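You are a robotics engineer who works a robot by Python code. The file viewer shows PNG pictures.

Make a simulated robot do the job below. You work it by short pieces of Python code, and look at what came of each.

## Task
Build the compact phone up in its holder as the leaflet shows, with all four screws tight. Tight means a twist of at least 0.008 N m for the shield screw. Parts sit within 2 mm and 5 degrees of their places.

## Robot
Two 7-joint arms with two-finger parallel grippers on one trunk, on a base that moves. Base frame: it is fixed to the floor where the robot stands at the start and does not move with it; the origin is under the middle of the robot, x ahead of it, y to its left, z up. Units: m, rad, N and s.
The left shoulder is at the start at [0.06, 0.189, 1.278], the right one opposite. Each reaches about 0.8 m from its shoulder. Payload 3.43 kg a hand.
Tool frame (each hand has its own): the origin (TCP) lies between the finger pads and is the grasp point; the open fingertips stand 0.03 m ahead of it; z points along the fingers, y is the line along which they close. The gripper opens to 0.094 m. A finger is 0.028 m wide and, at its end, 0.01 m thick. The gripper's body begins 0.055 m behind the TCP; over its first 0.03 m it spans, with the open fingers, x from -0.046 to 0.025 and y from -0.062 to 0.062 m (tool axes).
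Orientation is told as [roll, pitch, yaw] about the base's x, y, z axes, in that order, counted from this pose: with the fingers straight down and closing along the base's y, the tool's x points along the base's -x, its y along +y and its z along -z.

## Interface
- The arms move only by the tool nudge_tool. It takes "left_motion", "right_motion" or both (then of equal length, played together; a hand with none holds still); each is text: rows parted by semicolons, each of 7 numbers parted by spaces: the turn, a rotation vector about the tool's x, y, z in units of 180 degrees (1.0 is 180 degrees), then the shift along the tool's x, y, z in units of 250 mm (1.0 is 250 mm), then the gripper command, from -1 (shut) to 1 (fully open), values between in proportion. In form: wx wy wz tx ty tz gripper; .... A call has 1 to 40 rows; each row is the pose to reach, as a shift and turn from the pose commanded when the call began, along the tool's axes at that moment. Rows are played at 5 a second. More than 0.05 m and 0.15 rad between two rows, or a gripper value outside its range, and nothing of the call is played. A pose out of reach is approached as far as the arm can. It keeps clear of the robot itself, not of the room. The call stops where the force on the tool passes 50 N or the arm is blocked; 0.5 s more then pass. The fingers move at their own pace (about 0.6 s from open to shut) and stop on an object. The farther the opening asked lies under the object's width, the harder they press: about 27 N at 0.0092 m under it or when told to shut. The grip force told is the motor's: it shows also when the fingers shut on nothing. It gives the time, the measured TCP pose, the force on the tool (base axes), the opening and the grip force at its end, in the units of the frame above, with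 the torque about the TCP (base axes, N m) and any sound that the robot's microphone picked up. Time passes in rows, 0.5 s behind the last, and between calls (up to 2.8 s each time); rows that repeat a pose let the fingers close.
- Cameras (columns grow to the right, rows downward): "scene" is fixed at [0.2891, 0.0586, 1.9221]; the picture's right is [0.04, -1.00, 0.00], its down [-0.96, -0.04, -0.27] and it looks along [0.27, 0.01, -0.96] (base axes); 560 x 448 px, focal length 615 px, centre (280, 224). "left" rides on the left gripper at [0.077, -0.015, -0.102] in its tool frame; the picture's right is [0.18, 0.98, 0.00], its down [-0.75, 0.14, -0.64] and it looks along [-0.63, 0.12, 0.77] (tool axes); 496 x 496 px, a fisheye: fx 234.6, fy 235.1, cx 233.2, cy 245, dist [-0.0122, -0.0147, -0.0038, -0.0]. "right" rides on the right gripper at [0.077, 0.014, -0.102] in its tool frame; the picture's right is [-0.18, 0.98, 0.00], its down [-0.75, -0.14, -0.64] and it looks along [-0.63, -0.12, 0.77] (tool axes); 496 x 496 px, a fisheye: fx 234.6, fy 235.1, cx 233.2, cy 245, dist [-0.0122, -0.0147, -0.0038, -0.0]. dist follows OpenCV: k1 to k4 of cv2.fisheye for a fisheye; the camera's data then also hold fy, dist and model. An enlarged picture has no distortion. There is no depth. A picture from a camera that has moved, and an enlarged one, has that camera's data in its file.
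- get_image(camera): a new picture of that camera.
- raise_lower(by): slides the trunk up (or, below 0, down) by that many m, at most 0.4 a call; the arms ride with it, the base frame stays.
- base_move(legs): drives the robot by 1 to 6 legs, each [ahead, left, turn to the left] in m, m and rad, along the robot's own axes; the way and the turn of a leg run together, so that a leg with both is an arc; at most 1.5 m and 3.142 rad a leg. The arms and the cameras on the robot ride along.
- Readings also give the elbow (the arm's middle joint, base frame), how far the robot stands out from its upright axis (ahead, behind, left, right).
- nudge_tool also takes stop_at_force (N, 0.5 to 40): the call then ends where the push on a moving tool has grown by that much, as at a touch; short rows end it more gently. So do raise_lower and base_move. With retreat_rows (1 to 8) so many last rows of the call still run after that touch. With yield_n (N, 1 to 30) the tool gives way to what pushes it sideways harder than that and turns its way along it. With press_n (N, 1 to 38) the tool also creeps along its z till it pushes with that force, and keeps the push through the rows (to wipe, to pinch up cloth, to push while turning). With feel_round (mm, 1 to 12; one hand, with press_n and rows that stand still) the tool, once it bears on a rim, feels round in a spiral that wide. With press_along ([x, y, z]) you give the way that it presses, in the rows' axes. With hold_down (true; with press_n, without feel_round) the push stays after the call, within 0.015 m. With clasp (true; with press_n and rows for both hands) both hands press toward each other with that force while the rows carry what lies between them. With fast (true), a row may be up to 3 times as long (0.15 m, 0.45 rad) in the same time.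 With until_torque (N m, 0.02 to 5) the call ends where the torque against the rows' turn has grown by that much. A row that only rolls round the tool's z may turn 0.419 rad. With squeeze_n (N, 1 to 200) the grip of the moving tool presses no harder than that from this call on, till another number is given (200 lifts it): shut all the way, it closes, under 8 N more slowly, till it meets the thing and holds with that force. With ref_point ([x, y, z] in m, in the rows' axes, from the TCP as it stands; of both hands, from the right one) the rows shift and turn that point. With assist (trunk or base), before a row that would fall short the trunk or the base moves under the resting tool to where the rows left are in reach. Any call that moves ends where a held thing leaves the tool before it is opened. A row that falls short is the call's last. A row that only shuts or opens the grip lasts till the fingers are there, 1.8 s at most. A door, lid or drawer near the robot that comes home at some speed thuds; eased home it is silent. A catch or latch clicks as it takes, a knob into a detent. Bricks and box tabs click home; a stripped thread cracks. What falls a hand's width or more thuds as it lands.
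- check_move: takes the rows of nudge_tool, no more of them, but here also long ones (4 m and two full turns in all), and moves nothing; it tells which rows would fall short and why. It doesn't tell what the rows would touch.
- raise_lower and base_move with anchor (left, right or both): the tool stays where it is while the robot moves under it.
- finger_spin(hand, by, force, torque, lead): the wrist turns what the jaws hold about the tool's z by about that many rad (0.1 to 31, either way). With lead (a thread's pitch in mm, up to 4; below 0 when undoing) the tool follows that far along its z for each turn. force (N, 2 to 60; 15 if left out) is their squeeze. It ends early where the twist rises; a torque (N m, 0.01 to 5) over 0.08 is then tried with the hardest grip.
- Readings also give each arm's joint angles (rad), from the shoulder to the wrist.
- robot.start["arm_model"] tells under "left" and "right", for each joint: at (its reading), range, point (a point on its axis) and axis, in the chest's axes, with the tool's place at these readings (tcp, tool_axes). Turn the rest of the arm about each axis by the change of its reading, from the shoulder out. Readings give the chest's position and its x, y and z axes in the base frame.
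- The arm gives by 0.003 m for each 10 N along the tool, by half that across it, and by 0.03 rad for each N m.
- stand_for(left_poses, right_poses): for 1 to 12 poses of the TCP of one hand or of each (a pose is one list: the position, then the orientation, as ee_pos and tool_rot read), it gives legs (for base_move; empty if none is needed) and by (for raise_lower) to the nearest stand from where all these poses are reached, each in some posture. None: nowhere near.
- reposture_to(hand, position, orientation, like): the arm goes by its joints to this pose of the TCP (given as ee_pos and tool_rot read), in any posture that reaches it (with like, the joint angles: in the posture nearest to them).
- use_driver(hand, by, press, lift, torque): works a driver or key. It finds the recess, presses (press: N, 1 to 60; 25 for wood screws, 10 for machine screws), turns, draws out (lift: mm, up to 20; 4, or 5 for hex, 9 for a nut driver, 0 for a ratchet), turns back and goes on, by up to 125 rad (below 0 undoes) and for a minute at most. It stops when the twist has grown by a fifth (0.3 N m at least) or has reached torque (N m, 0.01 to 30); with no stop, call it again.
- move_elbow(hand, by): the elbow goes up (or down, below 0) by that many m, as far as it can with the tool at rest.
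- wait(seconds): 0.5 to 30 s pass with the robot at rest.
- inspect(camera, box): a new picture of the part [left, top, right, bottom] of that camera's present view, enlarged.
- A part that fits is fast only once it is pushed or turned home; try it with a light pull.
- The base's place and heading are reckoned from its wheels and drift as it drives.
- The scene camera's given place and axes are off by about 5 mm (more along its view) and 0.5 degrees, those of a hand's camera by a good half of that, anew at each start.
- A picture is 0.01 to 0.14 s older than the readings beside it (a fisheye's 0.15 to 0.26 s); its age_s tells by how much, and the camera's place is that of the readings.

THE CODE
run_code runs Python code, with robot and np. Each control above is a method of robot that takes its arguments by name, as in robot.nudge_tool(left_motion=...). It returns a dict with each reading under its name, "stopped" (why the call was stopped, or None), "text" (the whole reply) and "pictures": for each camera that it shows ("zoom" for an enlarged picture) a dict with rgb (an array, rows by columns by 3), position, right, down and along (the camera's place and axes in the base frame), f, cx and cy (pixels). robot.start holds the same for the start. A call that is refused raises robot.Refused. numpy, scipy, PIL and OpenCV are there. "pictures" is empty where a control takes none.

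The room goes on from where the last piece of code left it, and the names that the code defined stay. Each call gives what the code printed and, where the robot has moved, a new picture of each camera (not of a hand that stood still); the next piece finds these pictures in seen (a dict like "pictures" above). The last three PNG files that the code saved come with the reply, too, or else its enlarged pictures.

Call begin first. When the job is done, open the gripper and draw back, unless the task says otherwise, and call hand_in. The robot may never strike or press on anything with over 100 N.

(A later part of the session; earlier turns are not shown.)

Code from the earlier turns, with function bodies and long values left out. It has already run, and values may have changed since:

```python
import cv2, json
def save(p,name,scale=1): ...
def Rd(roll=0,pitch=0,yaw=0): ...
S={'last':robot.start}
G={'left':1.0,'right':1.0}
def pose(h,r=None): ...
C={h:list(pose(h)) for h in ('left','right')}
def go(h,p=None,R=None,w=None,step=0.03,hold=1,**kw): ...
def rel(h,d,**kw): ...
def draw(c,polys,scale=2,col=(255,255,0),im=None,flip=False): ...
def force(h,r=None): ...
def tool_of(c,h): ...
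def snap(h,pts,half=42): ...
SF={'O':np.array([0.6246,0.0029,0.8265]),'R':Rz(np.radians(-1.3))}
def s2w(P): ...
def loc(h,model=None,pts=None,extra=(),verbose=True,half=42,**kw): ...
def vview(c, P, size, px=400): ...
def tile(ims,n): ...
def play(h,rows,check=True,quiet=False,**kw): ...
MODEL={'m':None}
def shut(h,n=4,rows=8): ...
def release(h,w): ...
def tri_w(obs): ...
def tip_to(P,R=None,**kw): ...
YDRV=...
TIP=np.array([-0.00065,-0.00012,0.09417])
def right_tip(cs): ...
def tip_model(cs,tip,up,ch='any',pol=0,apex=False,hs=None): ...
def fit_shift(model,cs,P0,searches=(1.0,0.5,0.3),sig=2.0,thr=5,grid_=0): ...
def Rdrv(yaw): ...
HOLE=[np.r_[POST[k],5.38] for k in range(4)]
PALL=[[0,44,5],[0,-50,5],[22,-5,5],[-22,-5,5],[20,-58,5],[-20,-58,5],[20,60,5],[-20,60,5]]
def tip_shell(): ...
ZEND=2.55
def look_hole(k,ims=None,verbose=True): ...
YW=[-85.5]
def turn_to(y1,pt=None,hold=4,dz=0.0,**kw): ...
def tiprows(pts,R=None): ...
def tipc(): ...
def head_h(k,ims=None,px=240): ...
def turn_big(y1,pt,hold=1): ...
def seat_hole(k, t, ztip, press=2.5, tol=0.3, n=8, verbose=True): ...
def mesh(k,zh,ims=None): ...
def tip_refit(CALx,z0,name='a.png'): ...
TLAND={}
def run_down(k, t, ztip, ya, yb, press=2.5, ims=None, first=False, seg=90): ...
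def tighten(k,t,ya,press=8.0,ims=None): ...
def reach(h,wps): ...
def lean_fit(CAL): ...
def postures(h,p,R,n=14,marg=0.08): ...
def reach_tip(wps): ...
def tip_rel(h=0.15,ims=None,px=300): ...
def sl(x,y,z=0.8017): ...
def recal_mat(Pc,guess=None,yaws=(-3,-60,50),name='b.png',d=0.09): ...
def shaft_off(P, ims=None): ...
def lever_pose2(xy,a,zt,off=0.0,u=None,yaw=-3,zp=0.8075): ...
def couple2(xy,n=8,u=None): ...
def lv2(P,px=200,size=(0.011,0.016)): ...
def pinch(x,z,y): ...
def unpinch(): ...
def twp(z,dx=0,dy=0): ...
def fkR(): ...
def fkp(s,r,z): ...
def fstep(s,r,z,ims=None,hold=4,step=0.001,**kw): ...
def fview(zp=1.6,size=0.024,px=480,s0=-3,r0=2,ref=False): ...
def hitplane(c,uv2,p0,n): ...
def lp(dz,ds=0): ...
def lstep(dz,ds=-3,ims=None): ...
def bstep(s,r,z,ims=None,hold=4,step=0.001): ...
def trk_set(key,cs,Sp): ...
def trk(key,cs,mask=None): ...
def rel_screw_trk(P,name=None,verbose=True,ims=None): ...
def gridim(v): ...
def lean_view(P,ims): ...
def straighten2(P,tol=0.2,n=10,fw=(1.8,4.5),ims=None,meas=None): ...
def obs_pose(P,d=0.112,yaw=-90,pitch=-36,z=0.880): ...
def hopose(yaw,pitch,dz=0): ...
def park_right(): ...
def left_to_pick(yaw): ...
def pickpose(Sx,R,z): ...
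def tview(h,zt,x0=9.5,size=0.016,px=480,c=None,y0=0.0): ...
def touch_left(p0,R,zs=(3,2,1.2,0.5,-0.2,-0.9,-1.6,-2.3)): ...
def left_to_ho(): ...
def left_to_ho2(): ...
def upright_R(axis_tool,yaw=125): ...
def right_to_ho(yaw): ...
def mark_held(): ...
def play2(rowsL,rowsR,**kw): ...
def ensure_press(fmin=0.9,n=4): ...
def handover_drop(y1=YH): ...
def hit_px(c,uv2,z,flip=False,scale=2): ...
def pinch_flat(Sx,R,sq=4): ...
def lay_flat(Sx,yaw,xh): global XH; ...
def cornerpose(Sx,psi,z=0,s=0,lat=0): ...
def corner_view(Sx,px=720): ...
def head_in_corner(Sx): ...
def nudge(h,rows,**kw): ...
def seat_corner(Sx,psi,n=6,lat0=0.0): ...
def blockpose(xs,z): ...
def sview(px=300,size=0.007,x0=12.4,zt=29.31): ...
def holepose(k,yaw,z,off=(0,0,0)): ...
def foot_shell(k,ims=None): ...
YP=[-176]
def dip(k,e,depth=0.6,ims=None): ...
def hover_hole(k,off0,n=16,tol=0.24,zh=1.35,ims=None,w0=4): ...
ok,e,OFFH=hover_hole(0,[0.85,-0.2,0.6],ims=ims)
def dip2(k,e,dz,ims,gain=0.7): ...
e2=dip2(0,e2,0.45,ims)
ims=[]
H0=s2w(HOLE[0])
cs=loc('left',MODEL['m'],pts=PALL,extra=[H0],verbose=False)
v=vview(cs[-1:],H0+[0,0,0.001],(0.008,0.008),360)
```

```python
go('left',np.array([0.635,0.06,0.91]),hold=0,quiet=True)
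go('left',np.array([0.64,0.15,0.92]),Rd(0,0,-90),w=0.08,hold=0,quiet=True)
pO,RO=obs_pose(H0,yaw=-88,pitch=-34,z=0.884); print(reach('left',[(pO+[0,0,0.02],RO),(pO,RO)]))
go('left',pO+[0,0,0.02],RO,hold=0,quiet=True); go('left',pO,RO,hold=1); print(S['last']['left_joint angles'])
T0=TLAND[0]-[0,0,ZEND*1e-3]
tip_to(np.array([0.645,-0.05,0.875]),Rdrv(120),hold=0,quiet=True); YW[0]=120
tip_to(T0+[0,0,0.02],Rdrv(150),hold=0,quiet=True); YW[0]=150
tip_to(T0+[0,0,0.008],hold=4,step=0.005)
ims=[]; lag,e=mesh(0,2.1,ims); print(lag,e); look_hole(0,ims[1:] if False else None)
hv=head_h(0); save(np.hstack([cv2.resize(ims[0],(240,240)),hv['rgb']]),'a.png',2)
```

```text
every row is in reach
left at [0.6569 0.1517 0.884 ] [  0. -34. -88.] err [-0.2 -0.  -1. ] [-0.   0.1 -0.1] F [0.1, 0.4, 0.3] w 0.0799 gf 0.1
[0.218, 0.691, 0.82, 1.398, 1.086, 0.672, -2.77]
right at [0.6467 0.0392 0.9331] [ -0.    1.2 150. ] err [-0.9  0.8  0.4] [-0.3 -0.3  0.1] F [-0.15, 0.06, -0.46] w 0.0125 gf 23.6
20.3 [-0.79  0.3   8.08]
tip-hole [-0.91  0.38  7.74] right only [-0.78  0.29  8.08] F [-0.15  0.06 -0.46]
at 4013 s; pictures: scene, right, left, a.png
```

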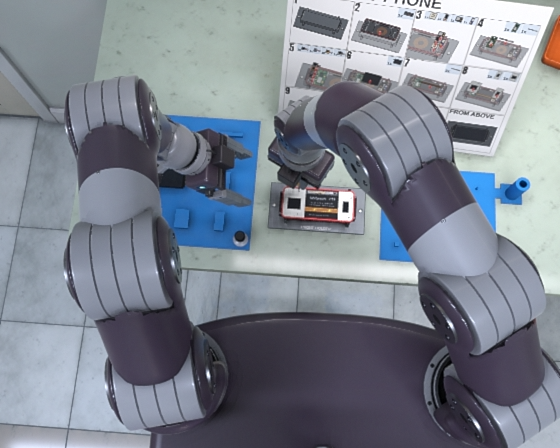

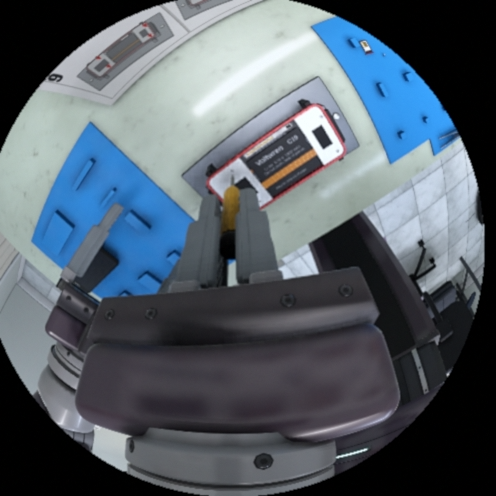

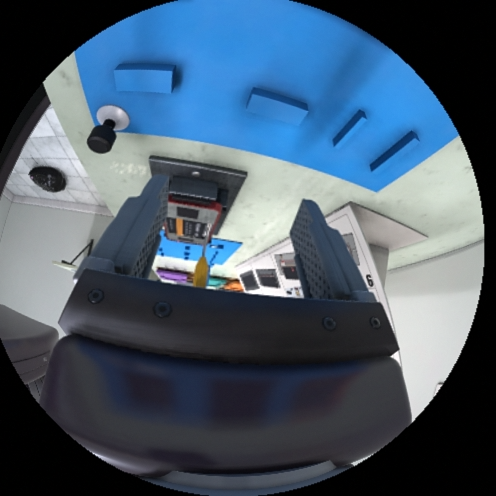

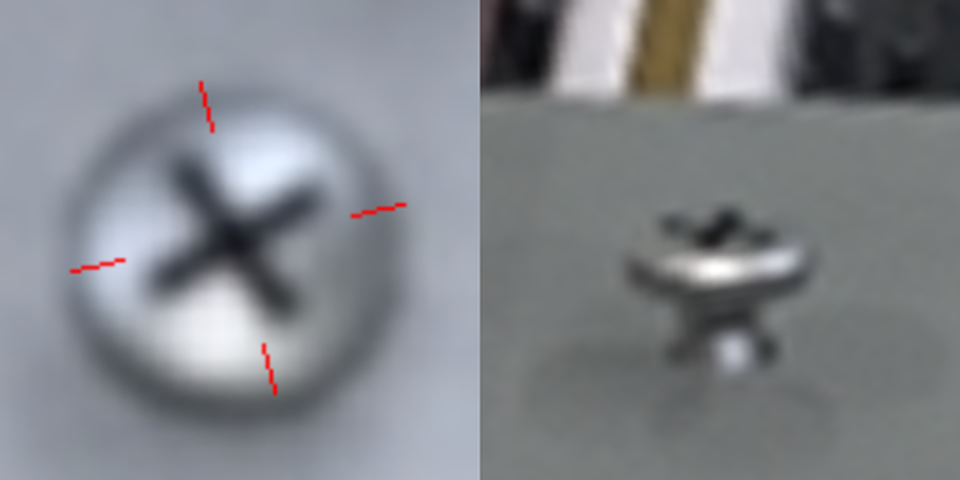

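```python
def first_entry(k,t,ya,n=10,tol=0.22):
    turn_big(ya,t+[0,0,0.006],hold=1); got=[]
    for j in range(n):
        tt=np.mean(got,0) if got else t
        play('right',tiprows([tt+[0,0,z_*1e-3] for z_ in (5,5,4.2,3.6,3.3,3.3,3.3,3.3)]),check=False,quiet=True)
        e=tip_shell()-HOLE[k]; got.append(tipc()-SF['R']@e*1e-3); print('  hover',e.round(2))
        if j>0 and np.linalg.norm(e[:2])<tol: break
    tt=np.mean(got,0); tt[:2]=(tt[:2]+got[-1][:2])/2
    play('right',tiprows([tt+[0,0,z_*1e-3] for z_ in (2.5,1.8,1.2,0.7,0.4,0.4,0.4,0.4,0.4)]),check=False,quiet=True)
    e=tip_shell()-HOLE[k]; print('  entered',e.round(2),force('right')); return np.mean(got,0),e
T0,e=first_entry(0,T0,170.3)
ims=[]; print(mesh(0,2.1,ims)); hv=head_h(0); save(np.hstack([cv2.resize(ims[0],(240,240)),hv['rgb']]),'a.png',2)
```

```text
hover [-0.42  0.56  3.87]
  hover [-0.43  0.37  3.  ]
  hover [ 0.19 -0.13  3.25]
  hover [ 0.26 -0.56  3.57]
  hover [-0.26  0.03  3.3 ]
  hover [-0.14 -0.52  2.41]
  hover [-0.2   0.13  3.29]
  hover [-0.07 -0.41  2.42]
  hover [-0.14  0.21  3.36]
  hover [-0.13 -0.2   3.67]
  entered [-0.13  0.24  1.79] [-0.47 -0.27  4.65]
(np.float64(-3.2), array([-0.15,  0.25,  1.78]))
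at 4033 s; pictures: scene, right, a.png
```

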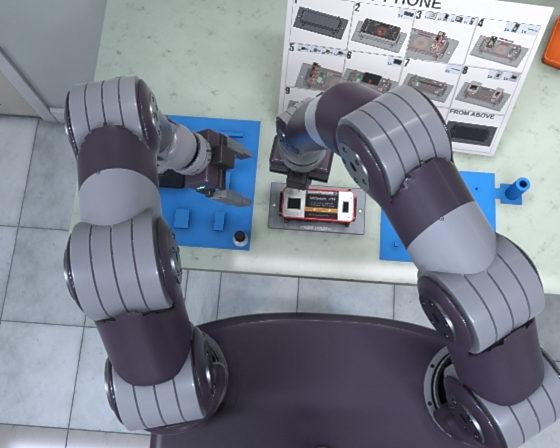

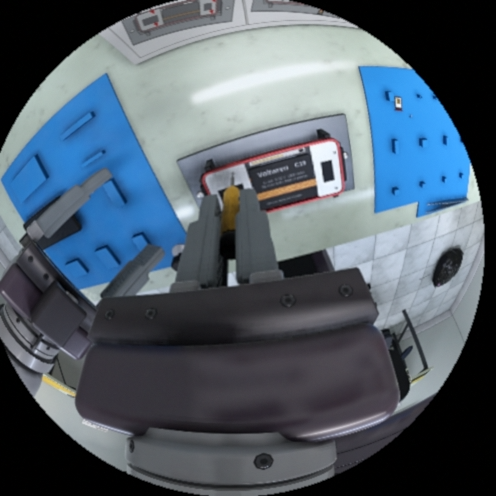

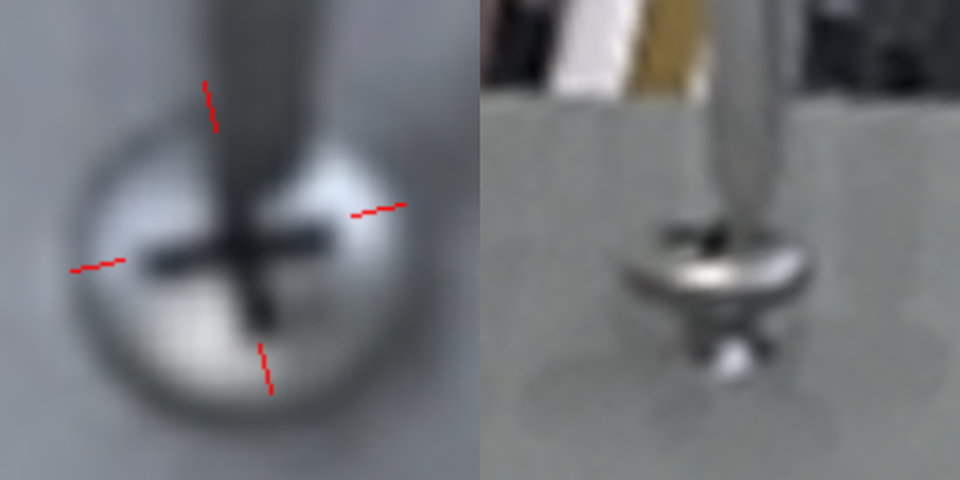

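```python
play('right',tiprows([T0+[0,0,z_*1e-3] for z_ in (2,3.5,5,5,5,5,5)]),check=False,quiet=True)
def tip_depth_fix(k,n=3):
    ds=[]
    for j in range(n):
        H=s2w(HOLE[k]); c1=loc('right',MODEL['m'],pts=PALL,extra=[H],verbose=False); c2=loc('left',MODEL['m'],pts=PALL,extra=[H+[0,0,0.012]],verbose=False)
        t1,up=right_tip(c1); t2,_=fit_shift(lambda q:tip_model(c2[-1:],q,up),c2[-1:],t1,(0.5,0.4,0.3),grid_=1.0)
        Q,res=tri_w([(c1[0],t1),(c2[0],t2)]); p,R=tool_of(c1[0],'right'); ds.append((Q-t1)@R*1e3); print(ds[-1].round(2),np.round(np.array(res)*1e3,2))
        if j<n-1: play('right',tiprows([tipc()+[0,0,0.002]]*2+[tipc()]*5),check=False,quiet=True)
    v=vview(c2[-1:],t2+[0,0,0.003],(0.012,0.016),300); return np.median(ds,0),np.array(draw(v,[[t1],[t2]],1,(255,0,0)))
dd,im=tip_depth_fix(0); print(dd); save(im,'a.png',1.5)
```

```text
[-0.2   0.01  0.2 ] [0.11 0.11]
[-0.15  0.01  0.15] [0.09 0.09]
[-0.14  0.01  0.14] [0.08 0.08]
[-0.154   0.0119  0.1542]
at 4037 s; pictures: scene, right, a.png
```

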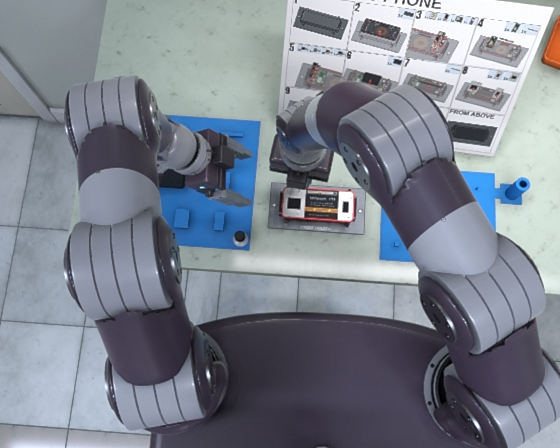

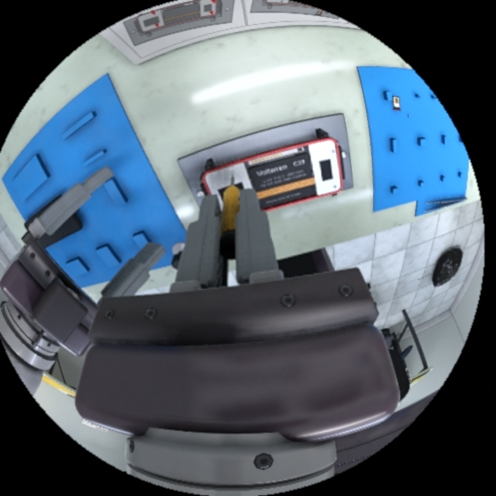

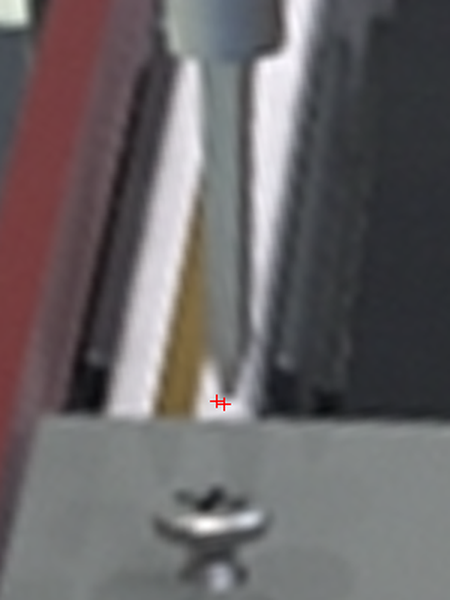

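```python
YDRV[:3]+=np.array([-0.22,0.0,0.25]); TIP[:]=YDRV[:3]*1e-3
ok,T0,e=seat_hole(0,T0,1.15,press=2.2,tol=0.22); print(ok)
ims=[]; print(mesh(0,2.1,ims)); hv=head_h(0); save(np.hstack([cv2.resize(ims[0],(240,240)),hv['rgb']]),'a.png',2)
```

```text
seat [ 0.08 -0.12  0.98] [0.49 0.45 1.47]
True
(np.float64(-1.6), array([ 0.06, -0.12,  0.98]))
at 4039 s; pictures: scene, right, a.png
```

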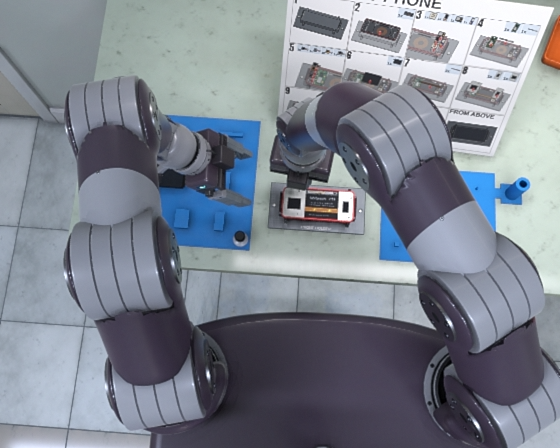

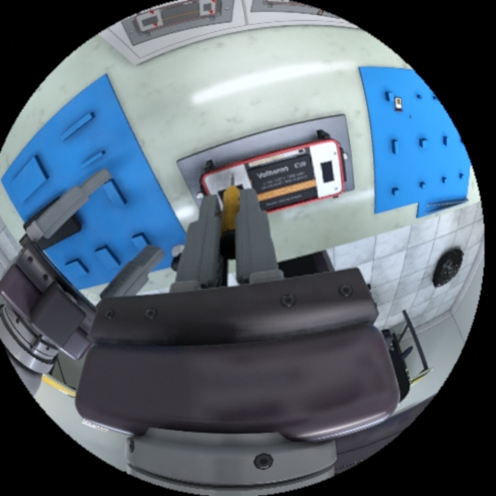

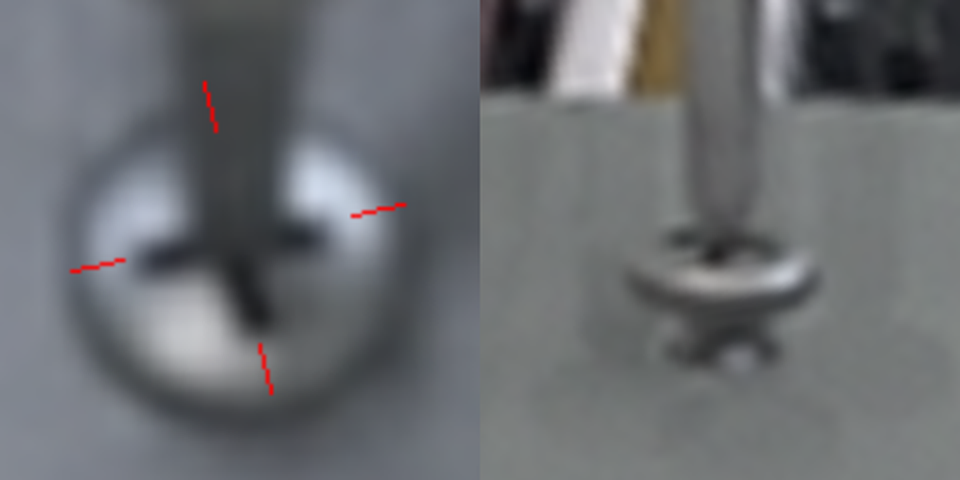

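```python
def stroke(k,ztip,yb,press=2.5,ims=None,seg=54):
    lag=0
    while YW[0]>yb+0.1:
        dy=min(seg,YW[0]-yb); dz=-0.385*dy/360; f=force('right'); dzc=np.clip((f[2]-press)/2.6*0.5,-0.3,0.3)
        r=turn_to(YW[0]-dy,dz=(dz+dzc)*1e-3,hold=2,check=False); ztip=max(ztip+dz,-0.2); lag,e=mesh(k,ztip+0.9,ims); print('  yaw %.0f lag %.0f'%(YW[0],lag),e,force('right'),'ztip %.2f'%ztip)
        if abs(lag)>20: break
    return ztip,lag
print(S['last']["right joints allow a turn about the tool's z of"])
ims=[]; zt,lag=stroke(0,1.1,-99.7,ims=ims)
hv=head_h(0); save(np.hstack(ims+[cv2.resize(hv['rgb'],(130,130))]),'a.png',1.8)
```

```text
[5.236, -0.524]
  yaw 116 lag 5 [ 0.06 -0.19  0.95] [0.   0.31 2.57] ztip 1.04
  yaw 62 lag 3 [-0.09 -0.14  1.01] [-0.06  0.54  2.17] ztip 0.98
  yaw 8 lag 3 [-0.19  0.01  1.12] [0.87 0.9  2.94] ztip 0.93
  yaw -46 lag 2 [-0.14  0.2   1.1 ] [0.54 0.13 2.71] ztip 0.87
  yaw -100 lag -4 [0.06 0.11 1.04] [0.24 0.26 2.35] ztip 0.81
at 4049 s; pictures: scene, right, a.png
```

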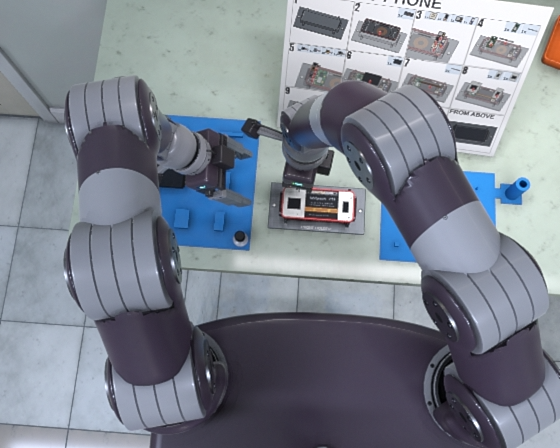

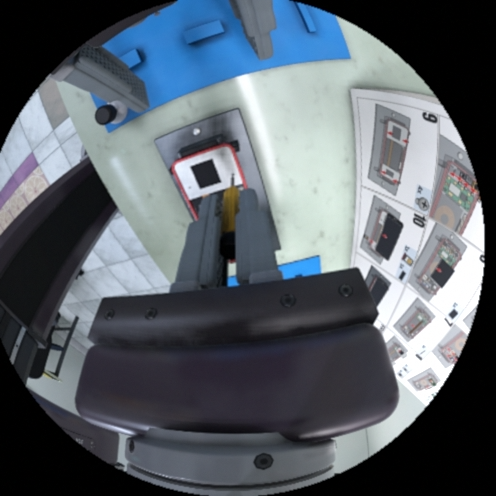

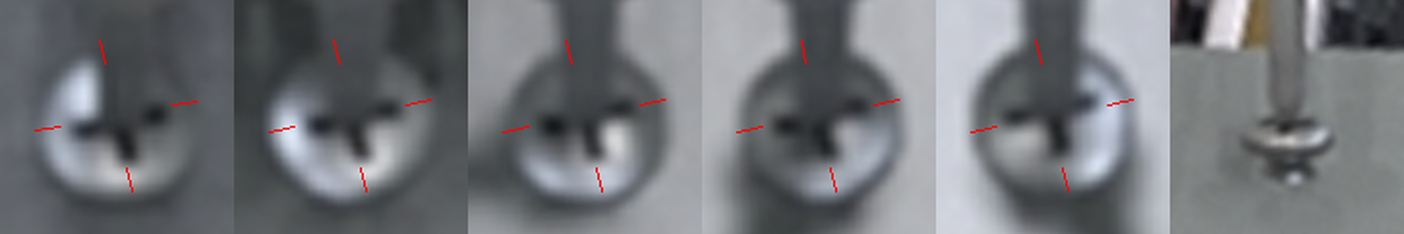

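```python
hs=[]
for n_ in range(3):
    ims=[]; T0,zt,lag=run_down(0,T0,zt,170.3,-99.7,ims=ims,seg=90 if n_<2 else 54)
    hs.append(head_h(0)['rgb'])
    if lag is None or abs(lag)>20: break
print(zt,lag); save(np.hstack(hs),'a.png',1.8); save(np.hstack(ims),'b.png',1.8)
```

```text
seat [ 0.1  -0.16  0.5 ] [0.38 0.84 2.25]
  yaw 80 lag 6 [-0.09 -0.26  0.66] [0.41 0.58 2.93] ztip 0.72
  yaw -10 lag 4 [-0.31  0.09  0.87] [0.42 0.13 2.53] ztip 0.62
  yaw -100 lag -4 [0.12 0.27 0.82] [0.33 0.27 2.85] ztip 0.52
  seat [-0.45  0.01  1.  ] [-0.41 -0.23  4.68]
  seat [-0.25 -0.14  0.87] [-1.61  0.1   4.68]
  yaw 80 lag 5 [-0.05  0.06  0.85] [-0.36  0.21  4.96] ztip 0.43
  yaw -10 lag 4 [-0.02  0.09  1.2 ] [0.5  0.4  3.01] ztip 0.33
  yaw -100 lag -0 [0.41 0.02 1.14] [ 0.21 -0.09  2.23] ztip 0.23
  seat [ 0.67 -0.03  0.04] [-0.02 -0.75  2.75]
  seat [-0.25 -0.18  0.77] [-0.29 -0.17  3.88]
  yaw 116 lag 3 [-0.3   0.32  0.7 ] [0.46 0.03 3.54] ztip 0.18
  yaw 62 lag 5 [0.11 0.36 0.64] [-0.04  0.68  2.77] ztip 0.12
  yaw 8 lag 5 [-0.39  0.    0.88] [0.82 0.25 2.82] ztip 0.06
  yaw -46 lag 9 [-0.59  0.63  0.23] [-0.1   0.73  2.69] ztip 0.00
  yaw -100 lag -21 [0.12 0.7  0.16] [ 0.08 -0.08  2.75] ztip -0.05
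-0.05499999999999958 -20.9
at 4110 s; pictures: scene, a.png, b.png
```

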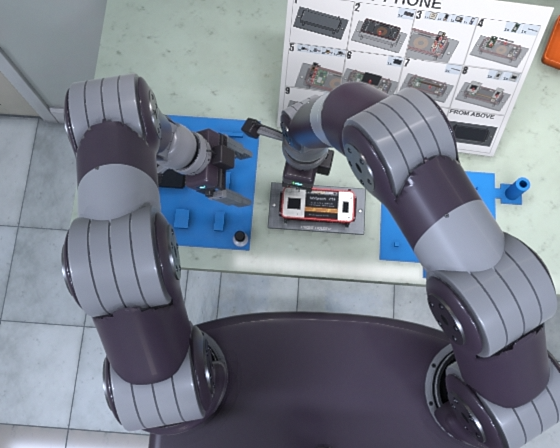

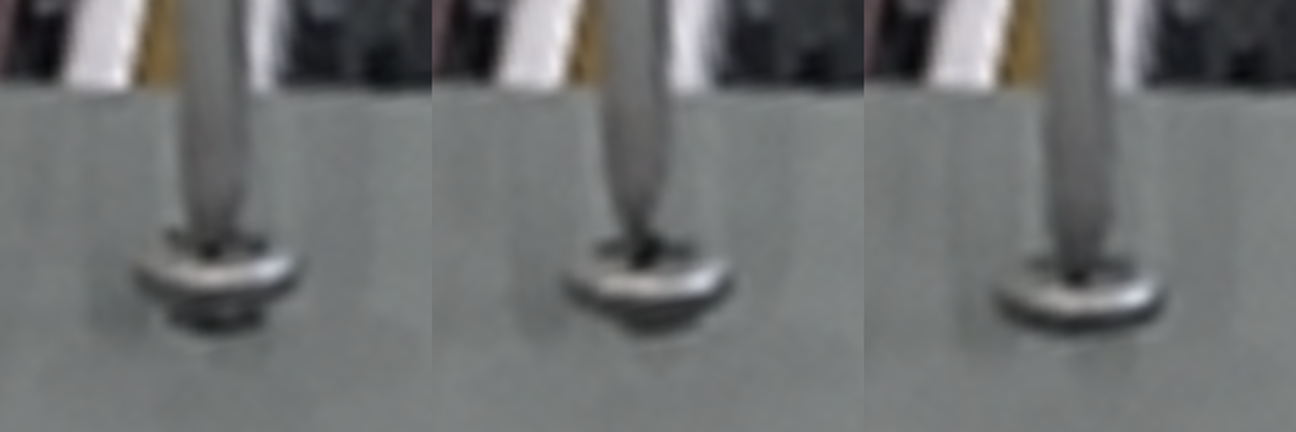

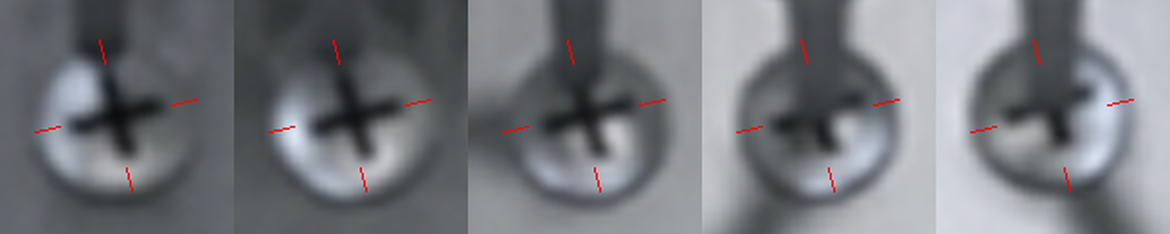

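```python
play('right',tiprows([tipc()+[0,0,z_*1e-3] for z_ in (1.5,3,6,10)]),check=False,quiet=True)
PCAL=np.array([0.672,0.105,0.825])
tip_to(np.r_[PCAL[:2],0.85],hold=0,quiet=True)
def recal_here(Pc,yaws,dx):
    YDRV[3]-=dx/100; YDRV[0]+=dx; TIP[:]=YDRV[:3]*1e-3; CALx=[]
    for y_ in yaws:
        turn_big(y_,Pc,hold=4); CALx.append((snap('right',[Pc]),snap('left',[Pc+[0,0,0.012]])))
    lean_fit(CALx); tip_refit(CALx,YDRV[2],'a.png'); print(YDRV[:5]); return CALx
PCAL=s2w(np.array([5,58,14.0])); tip_to(PCAL+[0,0,0.008],hold=0,quiet=True)
CALx=recal_here(PCAL,(-10,80,170),-0.6)
```

```text
x [ 0.03 -0.   -0.07 -4.34  0.03 -4.15  0.07 -0.01] inl [(28, 29), (27, 30), (38, 41)] sd [0.   0.   0.03 0.4  0.04 0.41 0.03 0.02]
[[-1.64  0.19 94.25]
 [-1.25  0.14 94.25]
 [-1.16  0.12 94.25]]
left sees tip off by [ 0.73 -0.09  0.14]
left sees tip off by [ 0.22 -0.02  0.04]
left sees tip off by [-0.62 -0.    0.07]
[-1.2494  0.1438 94.25    0.031  -0.0045]
at 4124 s; pictures: scene, right, a.png
```

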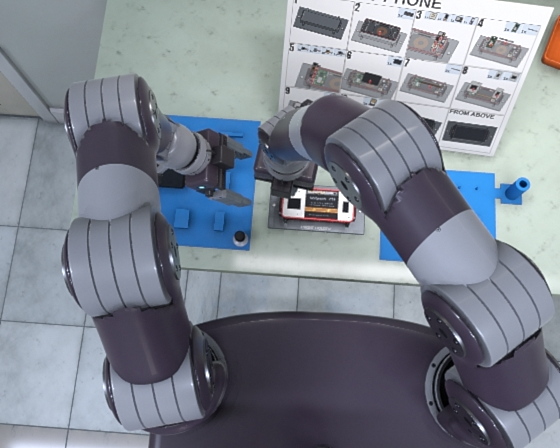

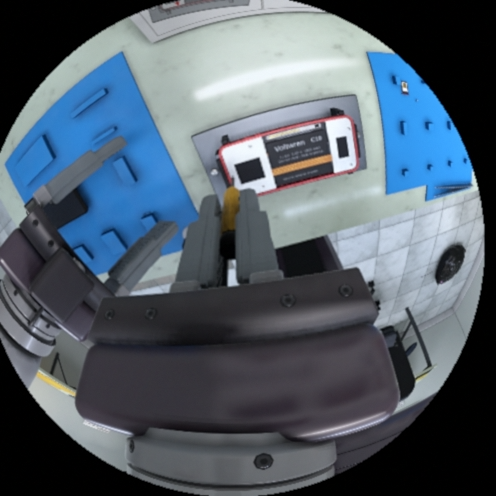

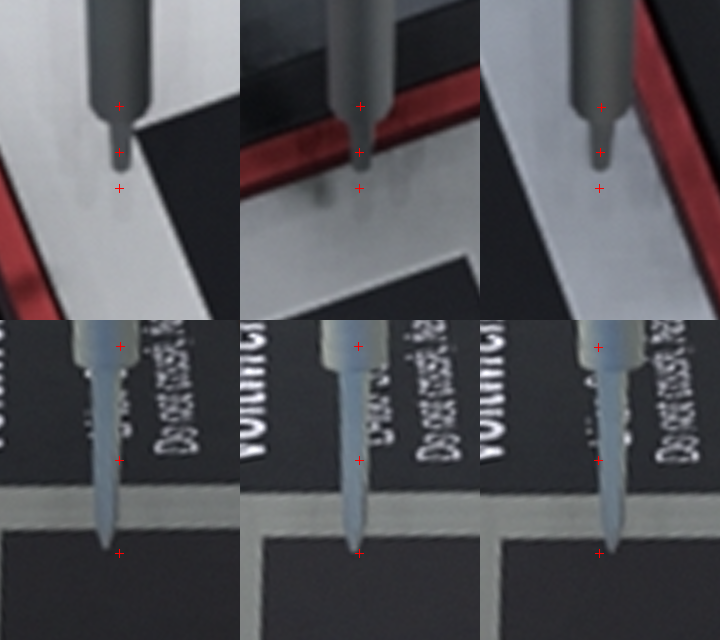

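```python
YDRV[:5]=[-1.95,0.05,94.3,0.030,-0.002]; TIP[:]=YDRV[:3]*1e-3
tip_to(T0+[0,0,0.012],Rdrv(170),hold=0,quiet=True); YW[0]=170
tip_to(T0+[0,0,0.006],hold=4,quiet=True,step=0.004)
ims=[]; lag,e=mesh(0,1.1,ims); print(lag,e); ya=170+lag
if ya>178: ya-=90
T0=T0-SF['R']@(e-[0,0,6])*0.6e-3
T0,zt,lag=run_down(0,T0,0.1,ya,ya-270,ims=ims,seg=45)
hv=head_h(0); save(np.hstack(ims+[cv2.resize(hv['rgb'],(130,130))]),'a.png',1.4); print(zt,lag,YW)
```

```text
7.5 [0.64 0.37 5.87]
  seat [-0.99 -0.12  0.35] [-0.23  0.03  3.33]
  seat [0.05 0.6  0.38] [-0.46  0.04  4.61]
  seat [0.09 0.39 0.37] [-0.3   0.24  4.44]
  seat [ 0.23 -0.12 -0.27] [ 0.19 -0.39  2.51]
  yaw 132 lag -2 [ 0.07 -0.3  -0.13] [-0.41 -0.17  2.57] ztip 0.05
  yaw 88 lag 1 [-0.09 -0.26 -0.17] [-0.8   0.46  2.67] ztip 0.00
  yaw 42 lag -0 [-0.23 -0.18  0.01] [-0.22  0.14  3.07] ztip -0.04
  yaw -2 lag 0 [-0.37  0.11  0.1 ] [ 0.18 -0.02  2.79] ztip -0.09
  yaw -48 lag -1 [-0.13  0.24 -0.2 ] [0.32 0.4  3.76] ztip -0.14
  yaw -92 lag -2 [ 0.1  0.1 -0.1] [0.07 0.73 3.08] ztip -0.19
-0.18875 -2.0 [np.float64(-92.5)]
at 4146 s; pictures: scene, right, a.png
```

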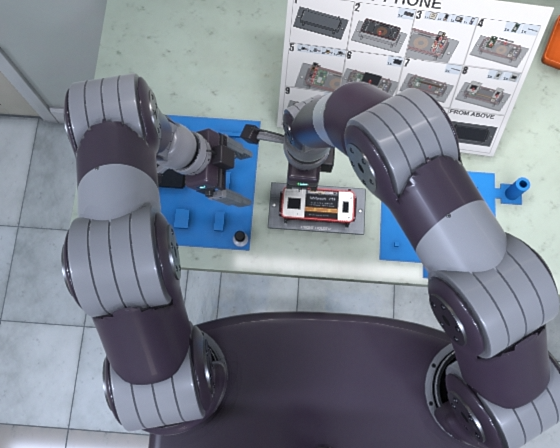

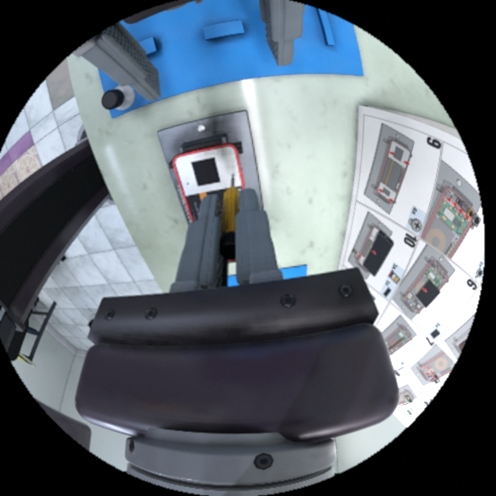

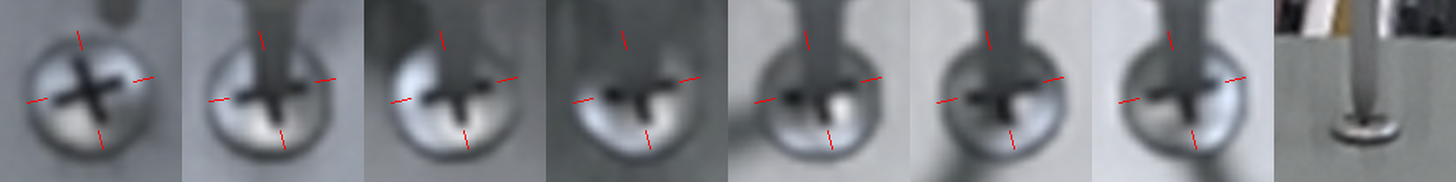

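```python
ims=[]
T0,zt,lag=run_down(0,T0,-0.19,177.5,177.5-270,ims=ims,seg=27)
hv=head_h(0); save(np.hstack(ims[-7:]+[cv2.resize(hv['rgb'],(130,130))]),'a.png',1.4); print(zt,lag,YW)
```

```text
seat [-0.08 -0.64  0.16] [-0.27 -0.02  2.59]
  seat [ 0.06 -0.08 -0.4 ] [ 0.33 -0.46  2.24]
  yaw 150 lag 1 [ 0.08 -0.19 -0.34] [ 0.24 -0.19  2.9 ] ztip -0.20
  yaw 124 lag 2 [-0.04 -0.13 -0.49] [-0.12 -0.8   3.36] ztip -0.20
  yaw 96 lag 4 [-0.08 -0.12 -0.39] [0.25 0.37 2.32] ztip -0.20
  yaw 70 lag 27 [-0.12 -0.1  -0.42] [-0.25  0.1   2.17] ztip -0.20
-0.2 26.9 [np.float64(69.5)]
at 4163 s; pictures: scene, right, a.png
```

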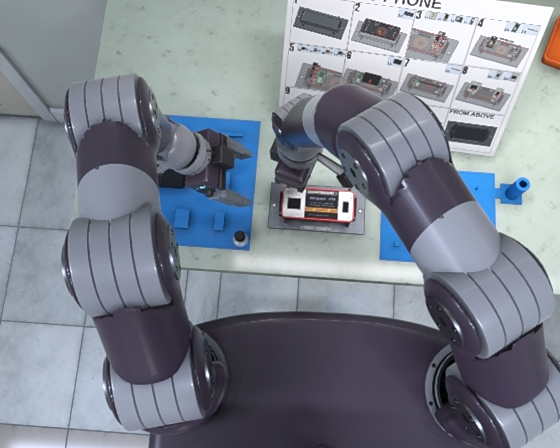

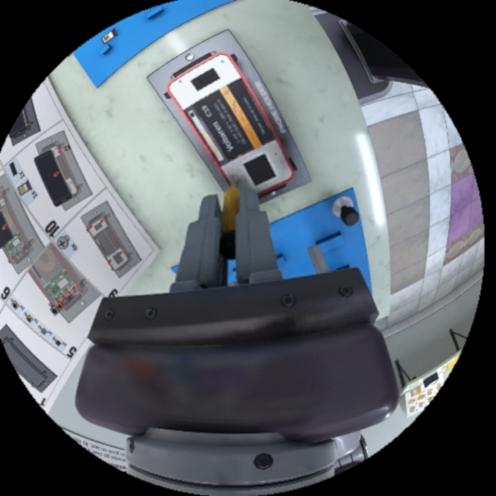

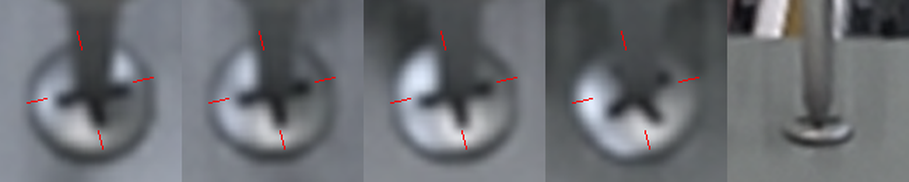

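```python
print(tipc(), tip_shell(), HOLE[0])
ims=[]
T0b=tighten(0,T0,96.4,press=8,ims=ims)
print(T0b, YW)
save(tile(ims[-8:],4),'t.png')
```

```text
[0.6484 0.0384 0.8298] [21.2961 36.2229  4.9542] [21.4177 36.3229  5.38  ]
  seat [-0.1  -0.04 -0.46] [-0.03 -0.8   6.87]
yaw 90.4 lag 0.8 screw 1.2 tipz -0.36 Fz 7.09 Tz 0.02 [ 0.02 -0.03] [-1.52 -0.49]
yaw 84.4 lag -1.0 screw 83.4 tipz -0.45 Fz 6.66 Tz 0.00 [ 0.1  -0.01] [-1.5  -0.64]
yaw 78.4 lag 3.7 screw 82.1 tipz -0.49 Fz 6.83 Tz 0.01 [0.15 0.18] [-0.65 -0.78]
yaw 72.4 lag 11.2 screw 83.6 tipz -0.50 Fz 6.97 Tz 0.01 [0.2  0.17] [-0.88 -0.37]
yaw 65.2 lag 17.1 screw 82.3 [ 0.24  0.67 -0.58] T 0.0116 F [-0.7 -0.7  6.7]
yaw 58.0 lag 26.2 screw 84.2 [ 0.37  0.7  -0.46] T 0.0203 F [-0.3  0.1  6.5]
yaw 50.8 lag 31.8 screw 82.6 [ 0.35  0.77 -0.37] T 0.0298 F [ 0.1 -0.3  6.6]
twist 0.0206 +- 0.0040
[0.6484 0.0384 0.8309] [np.float64(50.80000000000008)]
at 4185 s; pictures: scene, right, t.png
```

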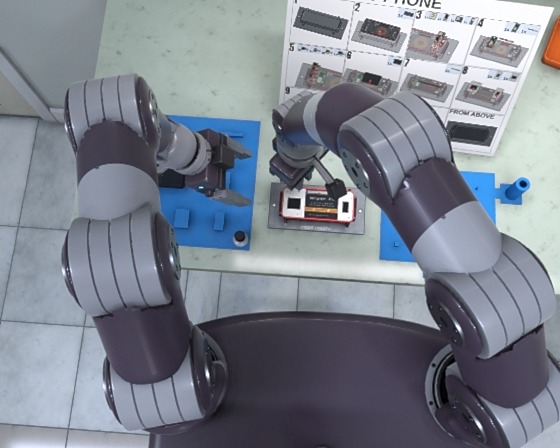

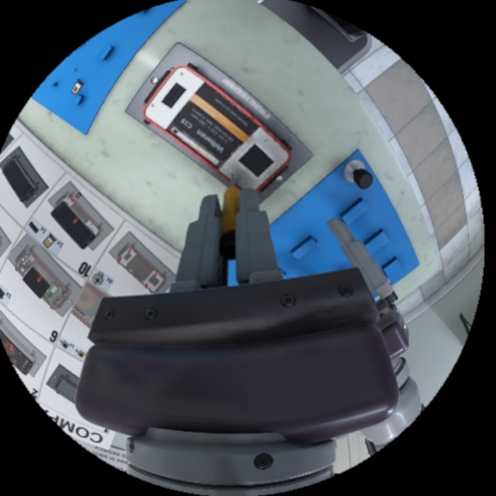

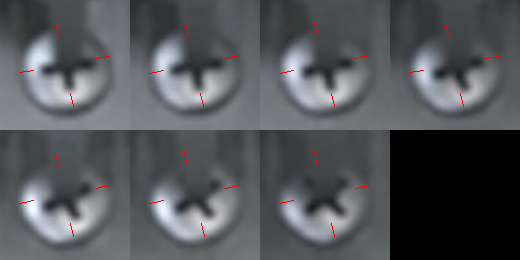

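```python
park_right()
print(C['left'], S['last']['left_joint angles'] if 'left_joint angles' in S['last'] else S['last'].keys())
left_to_pick(-150)
print(S['last']['left_joint angles'])
```

```text
[array([0.6569, 0.1517, 0.884 ]), array([[-0.0289,  0.9994,  0.0195],
       [ 0.8285,  0.0349, -0.5589],
       [-0.5592, -0.    , -0.829 ]])] [0.218, 0.714, 0.826, 1.377, 1.093, 0.668, -2.78]
left t=4194.5 p [0.6294 0.0587 0.9804] rpy [   0.06    0.11 -119.98] F [-0.4, 0.1, 0.5] w 0.0198 gf 0.0 stopped None
[-0.375, 0.405, 0.597, 1.749, -0.005, 0.391, -1.714]
[-0.749, 0.831, 0.459, 1.293, -0.002, 0.555, -1.866]
at 4196 s; pictures: scene, right, left
```

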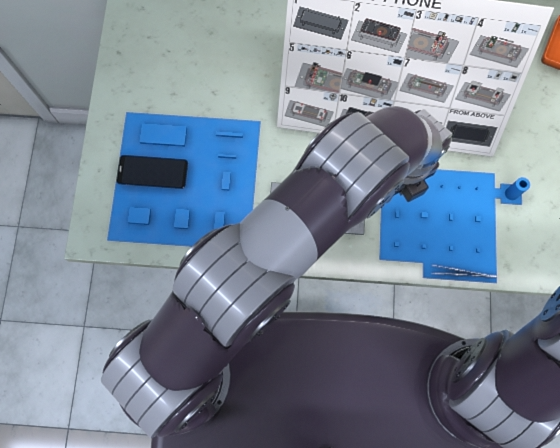

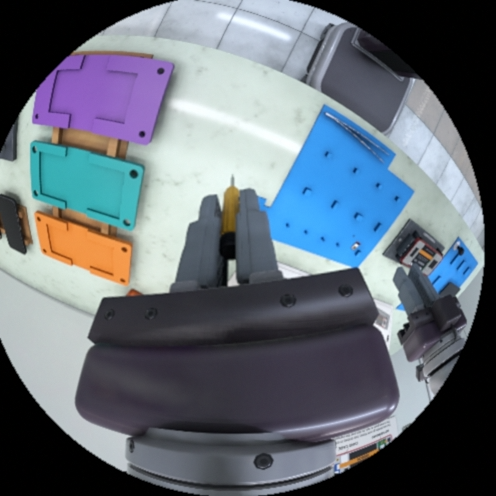

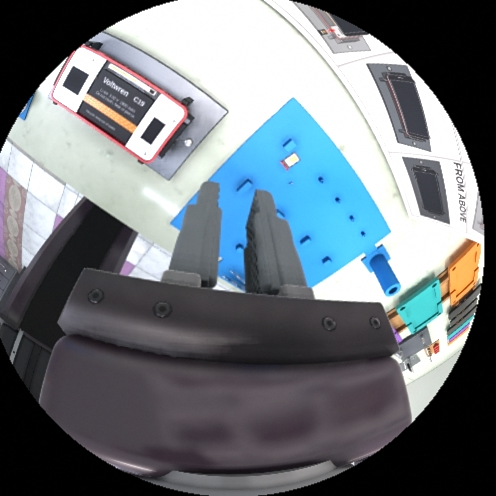

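```python
go('left',np.array([0.645,-0.165,0.875]),Rd(0,0,-100),hold=0,quiet=True)
S1=np.array([0.6554,-0.1794,0.80505]); XH=0.010
Rq=Rd(0,0,-36)
go('left',pickpose(S1,Rq,25),Rq,w=0.02,hold=4,quiet=True)
print(S['last']['left_joint angles'])
im=tview('left',29.31+25-1.55,x0=8,size=0.06,px=600)
save(im,'t.png')
```

```text
[-0.803, 1.253, 0.279, 0.874, 0.0, 0.731, 0.176]
at 4202 s; pictures: scene, left, t.png
```

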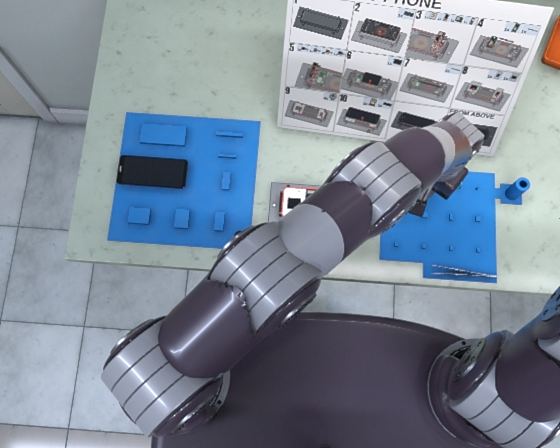

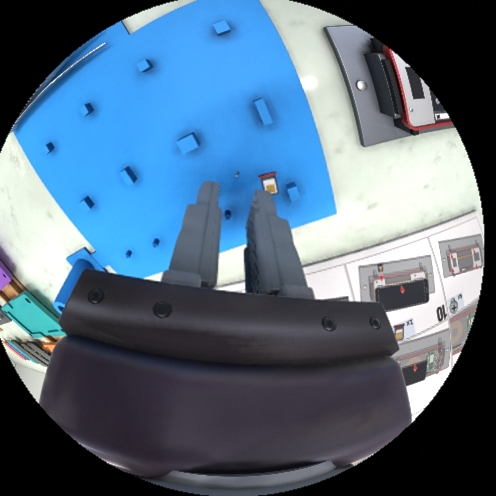

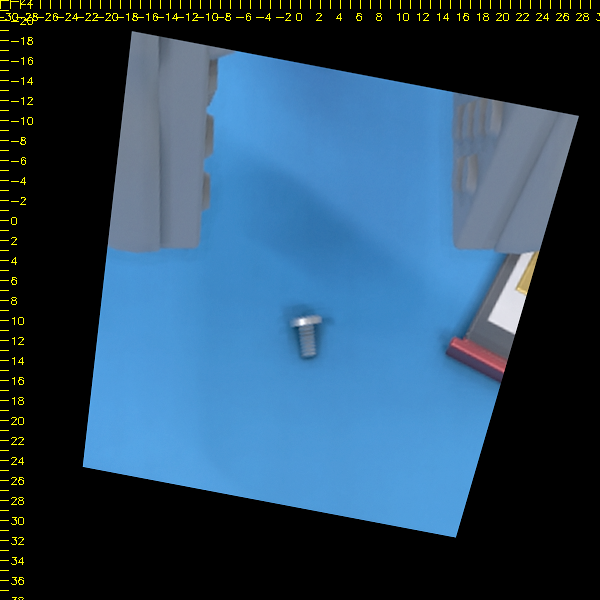

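```python
p_,R_=pose('left')
S1=p_+R_@np.array([0.0099,0.0007,(29.31+25-1.55)*1e-3]); print(S1); S1[2]=0.80505
XH=0.0108
Rq=Rd(0,0,-38)
go('left',pickpose(S1,Rq,6),Rq,w=0.0062,hold=5,step=0.008,quiet=True)
print(S['last']['left_gripper_width'])
im=tview('left',29.31+6-1.55,x0=10,size=0.036,px=600)
save(im,'t.png')
```

```text
[ 0.6557 -0.1786  0.8046]
0.0061
at 4204 s; pictures: scene, left, t.png
```

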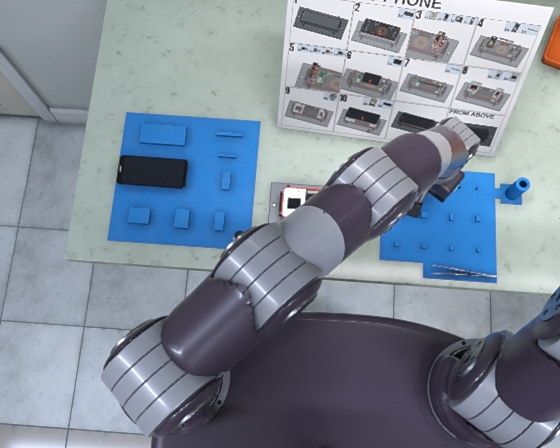

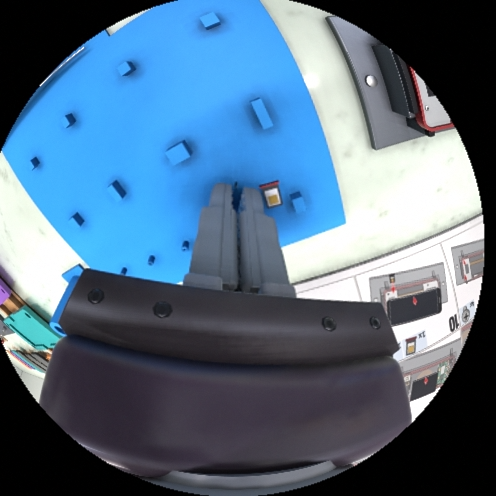

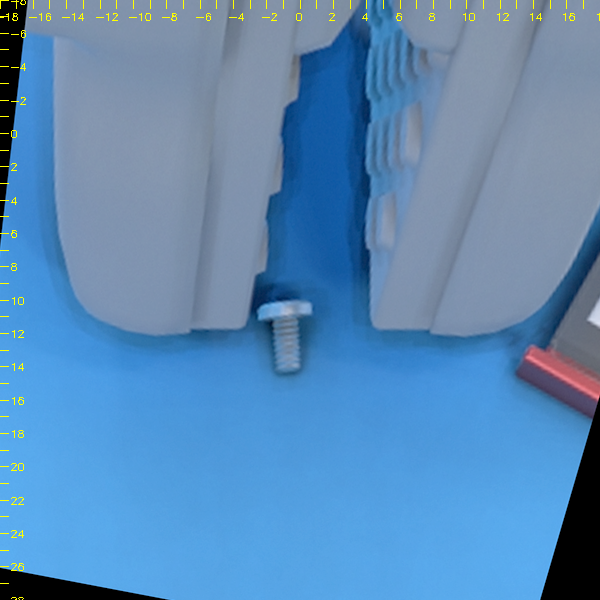

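```python
p_,R_=pose('left')
S1=p_+R_@np.array([0.0106,-0.0008,(29.31+6-1.55)*1e-3]); print(S1); S1[2]=0.80505
go('left',pickpose(S1,Rq,3.8),Rq,hold=3,step=0.004,quiet=True)
im1=tview('left',29.31+3.8-1.55,x0=11,size=0.012,px=360)
zc=touch_left(pickpose(S1,Rq,0),Rq,zs=(2.5,1.8,1.0,0.3,-0.4,-1.1,-1.8,-2.5)); im0=tview('left',29.31-1.55,x0=11,size=0.012,px=360)
im2=tview('left',29.31-1.55,x0=10,size=0.036,px=360)
print(zc)
save(tile([im1,im0,im2],3),'t.png')
```

```text
[ 0.655  -0.1789  0.8049]
2.5 [-0.08  0.2  -0.11] [-0.01, -0.03, 0.01]
1.8 [ 0.1   0.12 -0.35] [-0.03, -0.01, 0.01]
1.0 [-0.27  0.    0.37] [-0.01, 0.0, -0.02]
0.3 [-0.1  -0.05 -0.07] [0.01, 0.0, 0.0]
-0.4 [-0.33  2.32  3.33] [0.01, -0.02, 0.04]
0.7892857142857143
at 4209 s; pictures: scene, left, t.png
```

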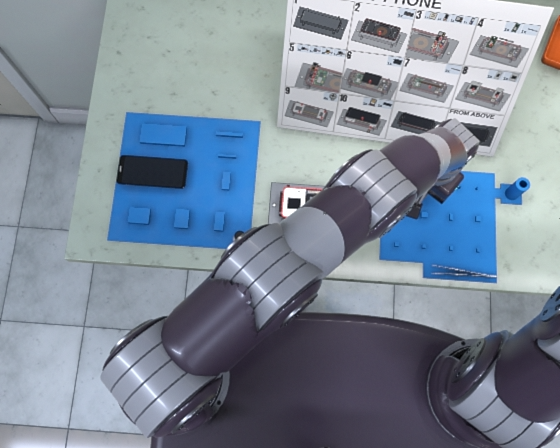

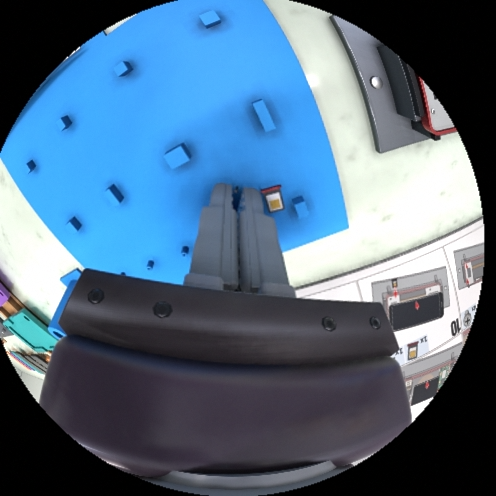

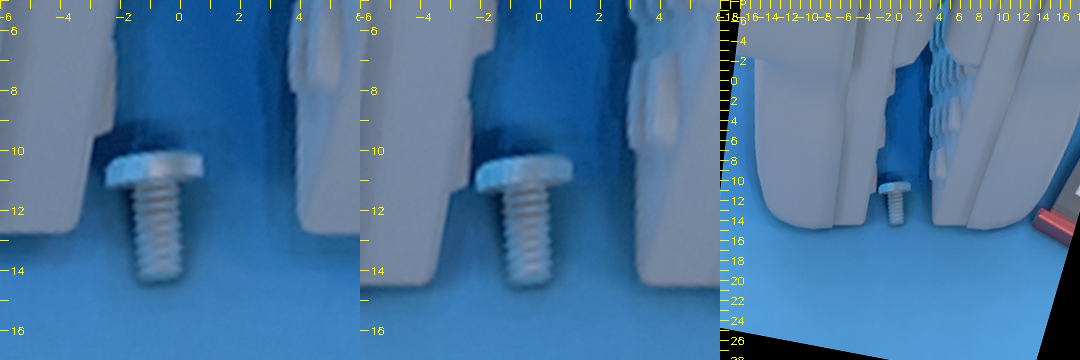

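```python
play('left',[(C['left'][0]+[0,0,0.0005],C['left'][1],G['left'])]*2,check=False,quiet=True); print(force('left'))
shut('left',4,rows=9)
rel('left',[0,0,0.006],step=0.002,hold=2,quiet=True)
im=tview('left',29.31-1.55,x0=11,size=0.012,px=360)
print(S['last']['left_gripper_width'])
save(im,'t.png')
```

```text
[-0.1  2.3  3.2]
left at [ 0.6636 -0.1855  0.8329] [  0.   0. -38.] err [ 0.5 -1.1 -0.5] [-0.3  0.2  0.1] F [-0.63, 0.12, 2.19] w 0.0027 gf 4.1
0.0027
at 4213 s; pictures: scene, left, t.png
```

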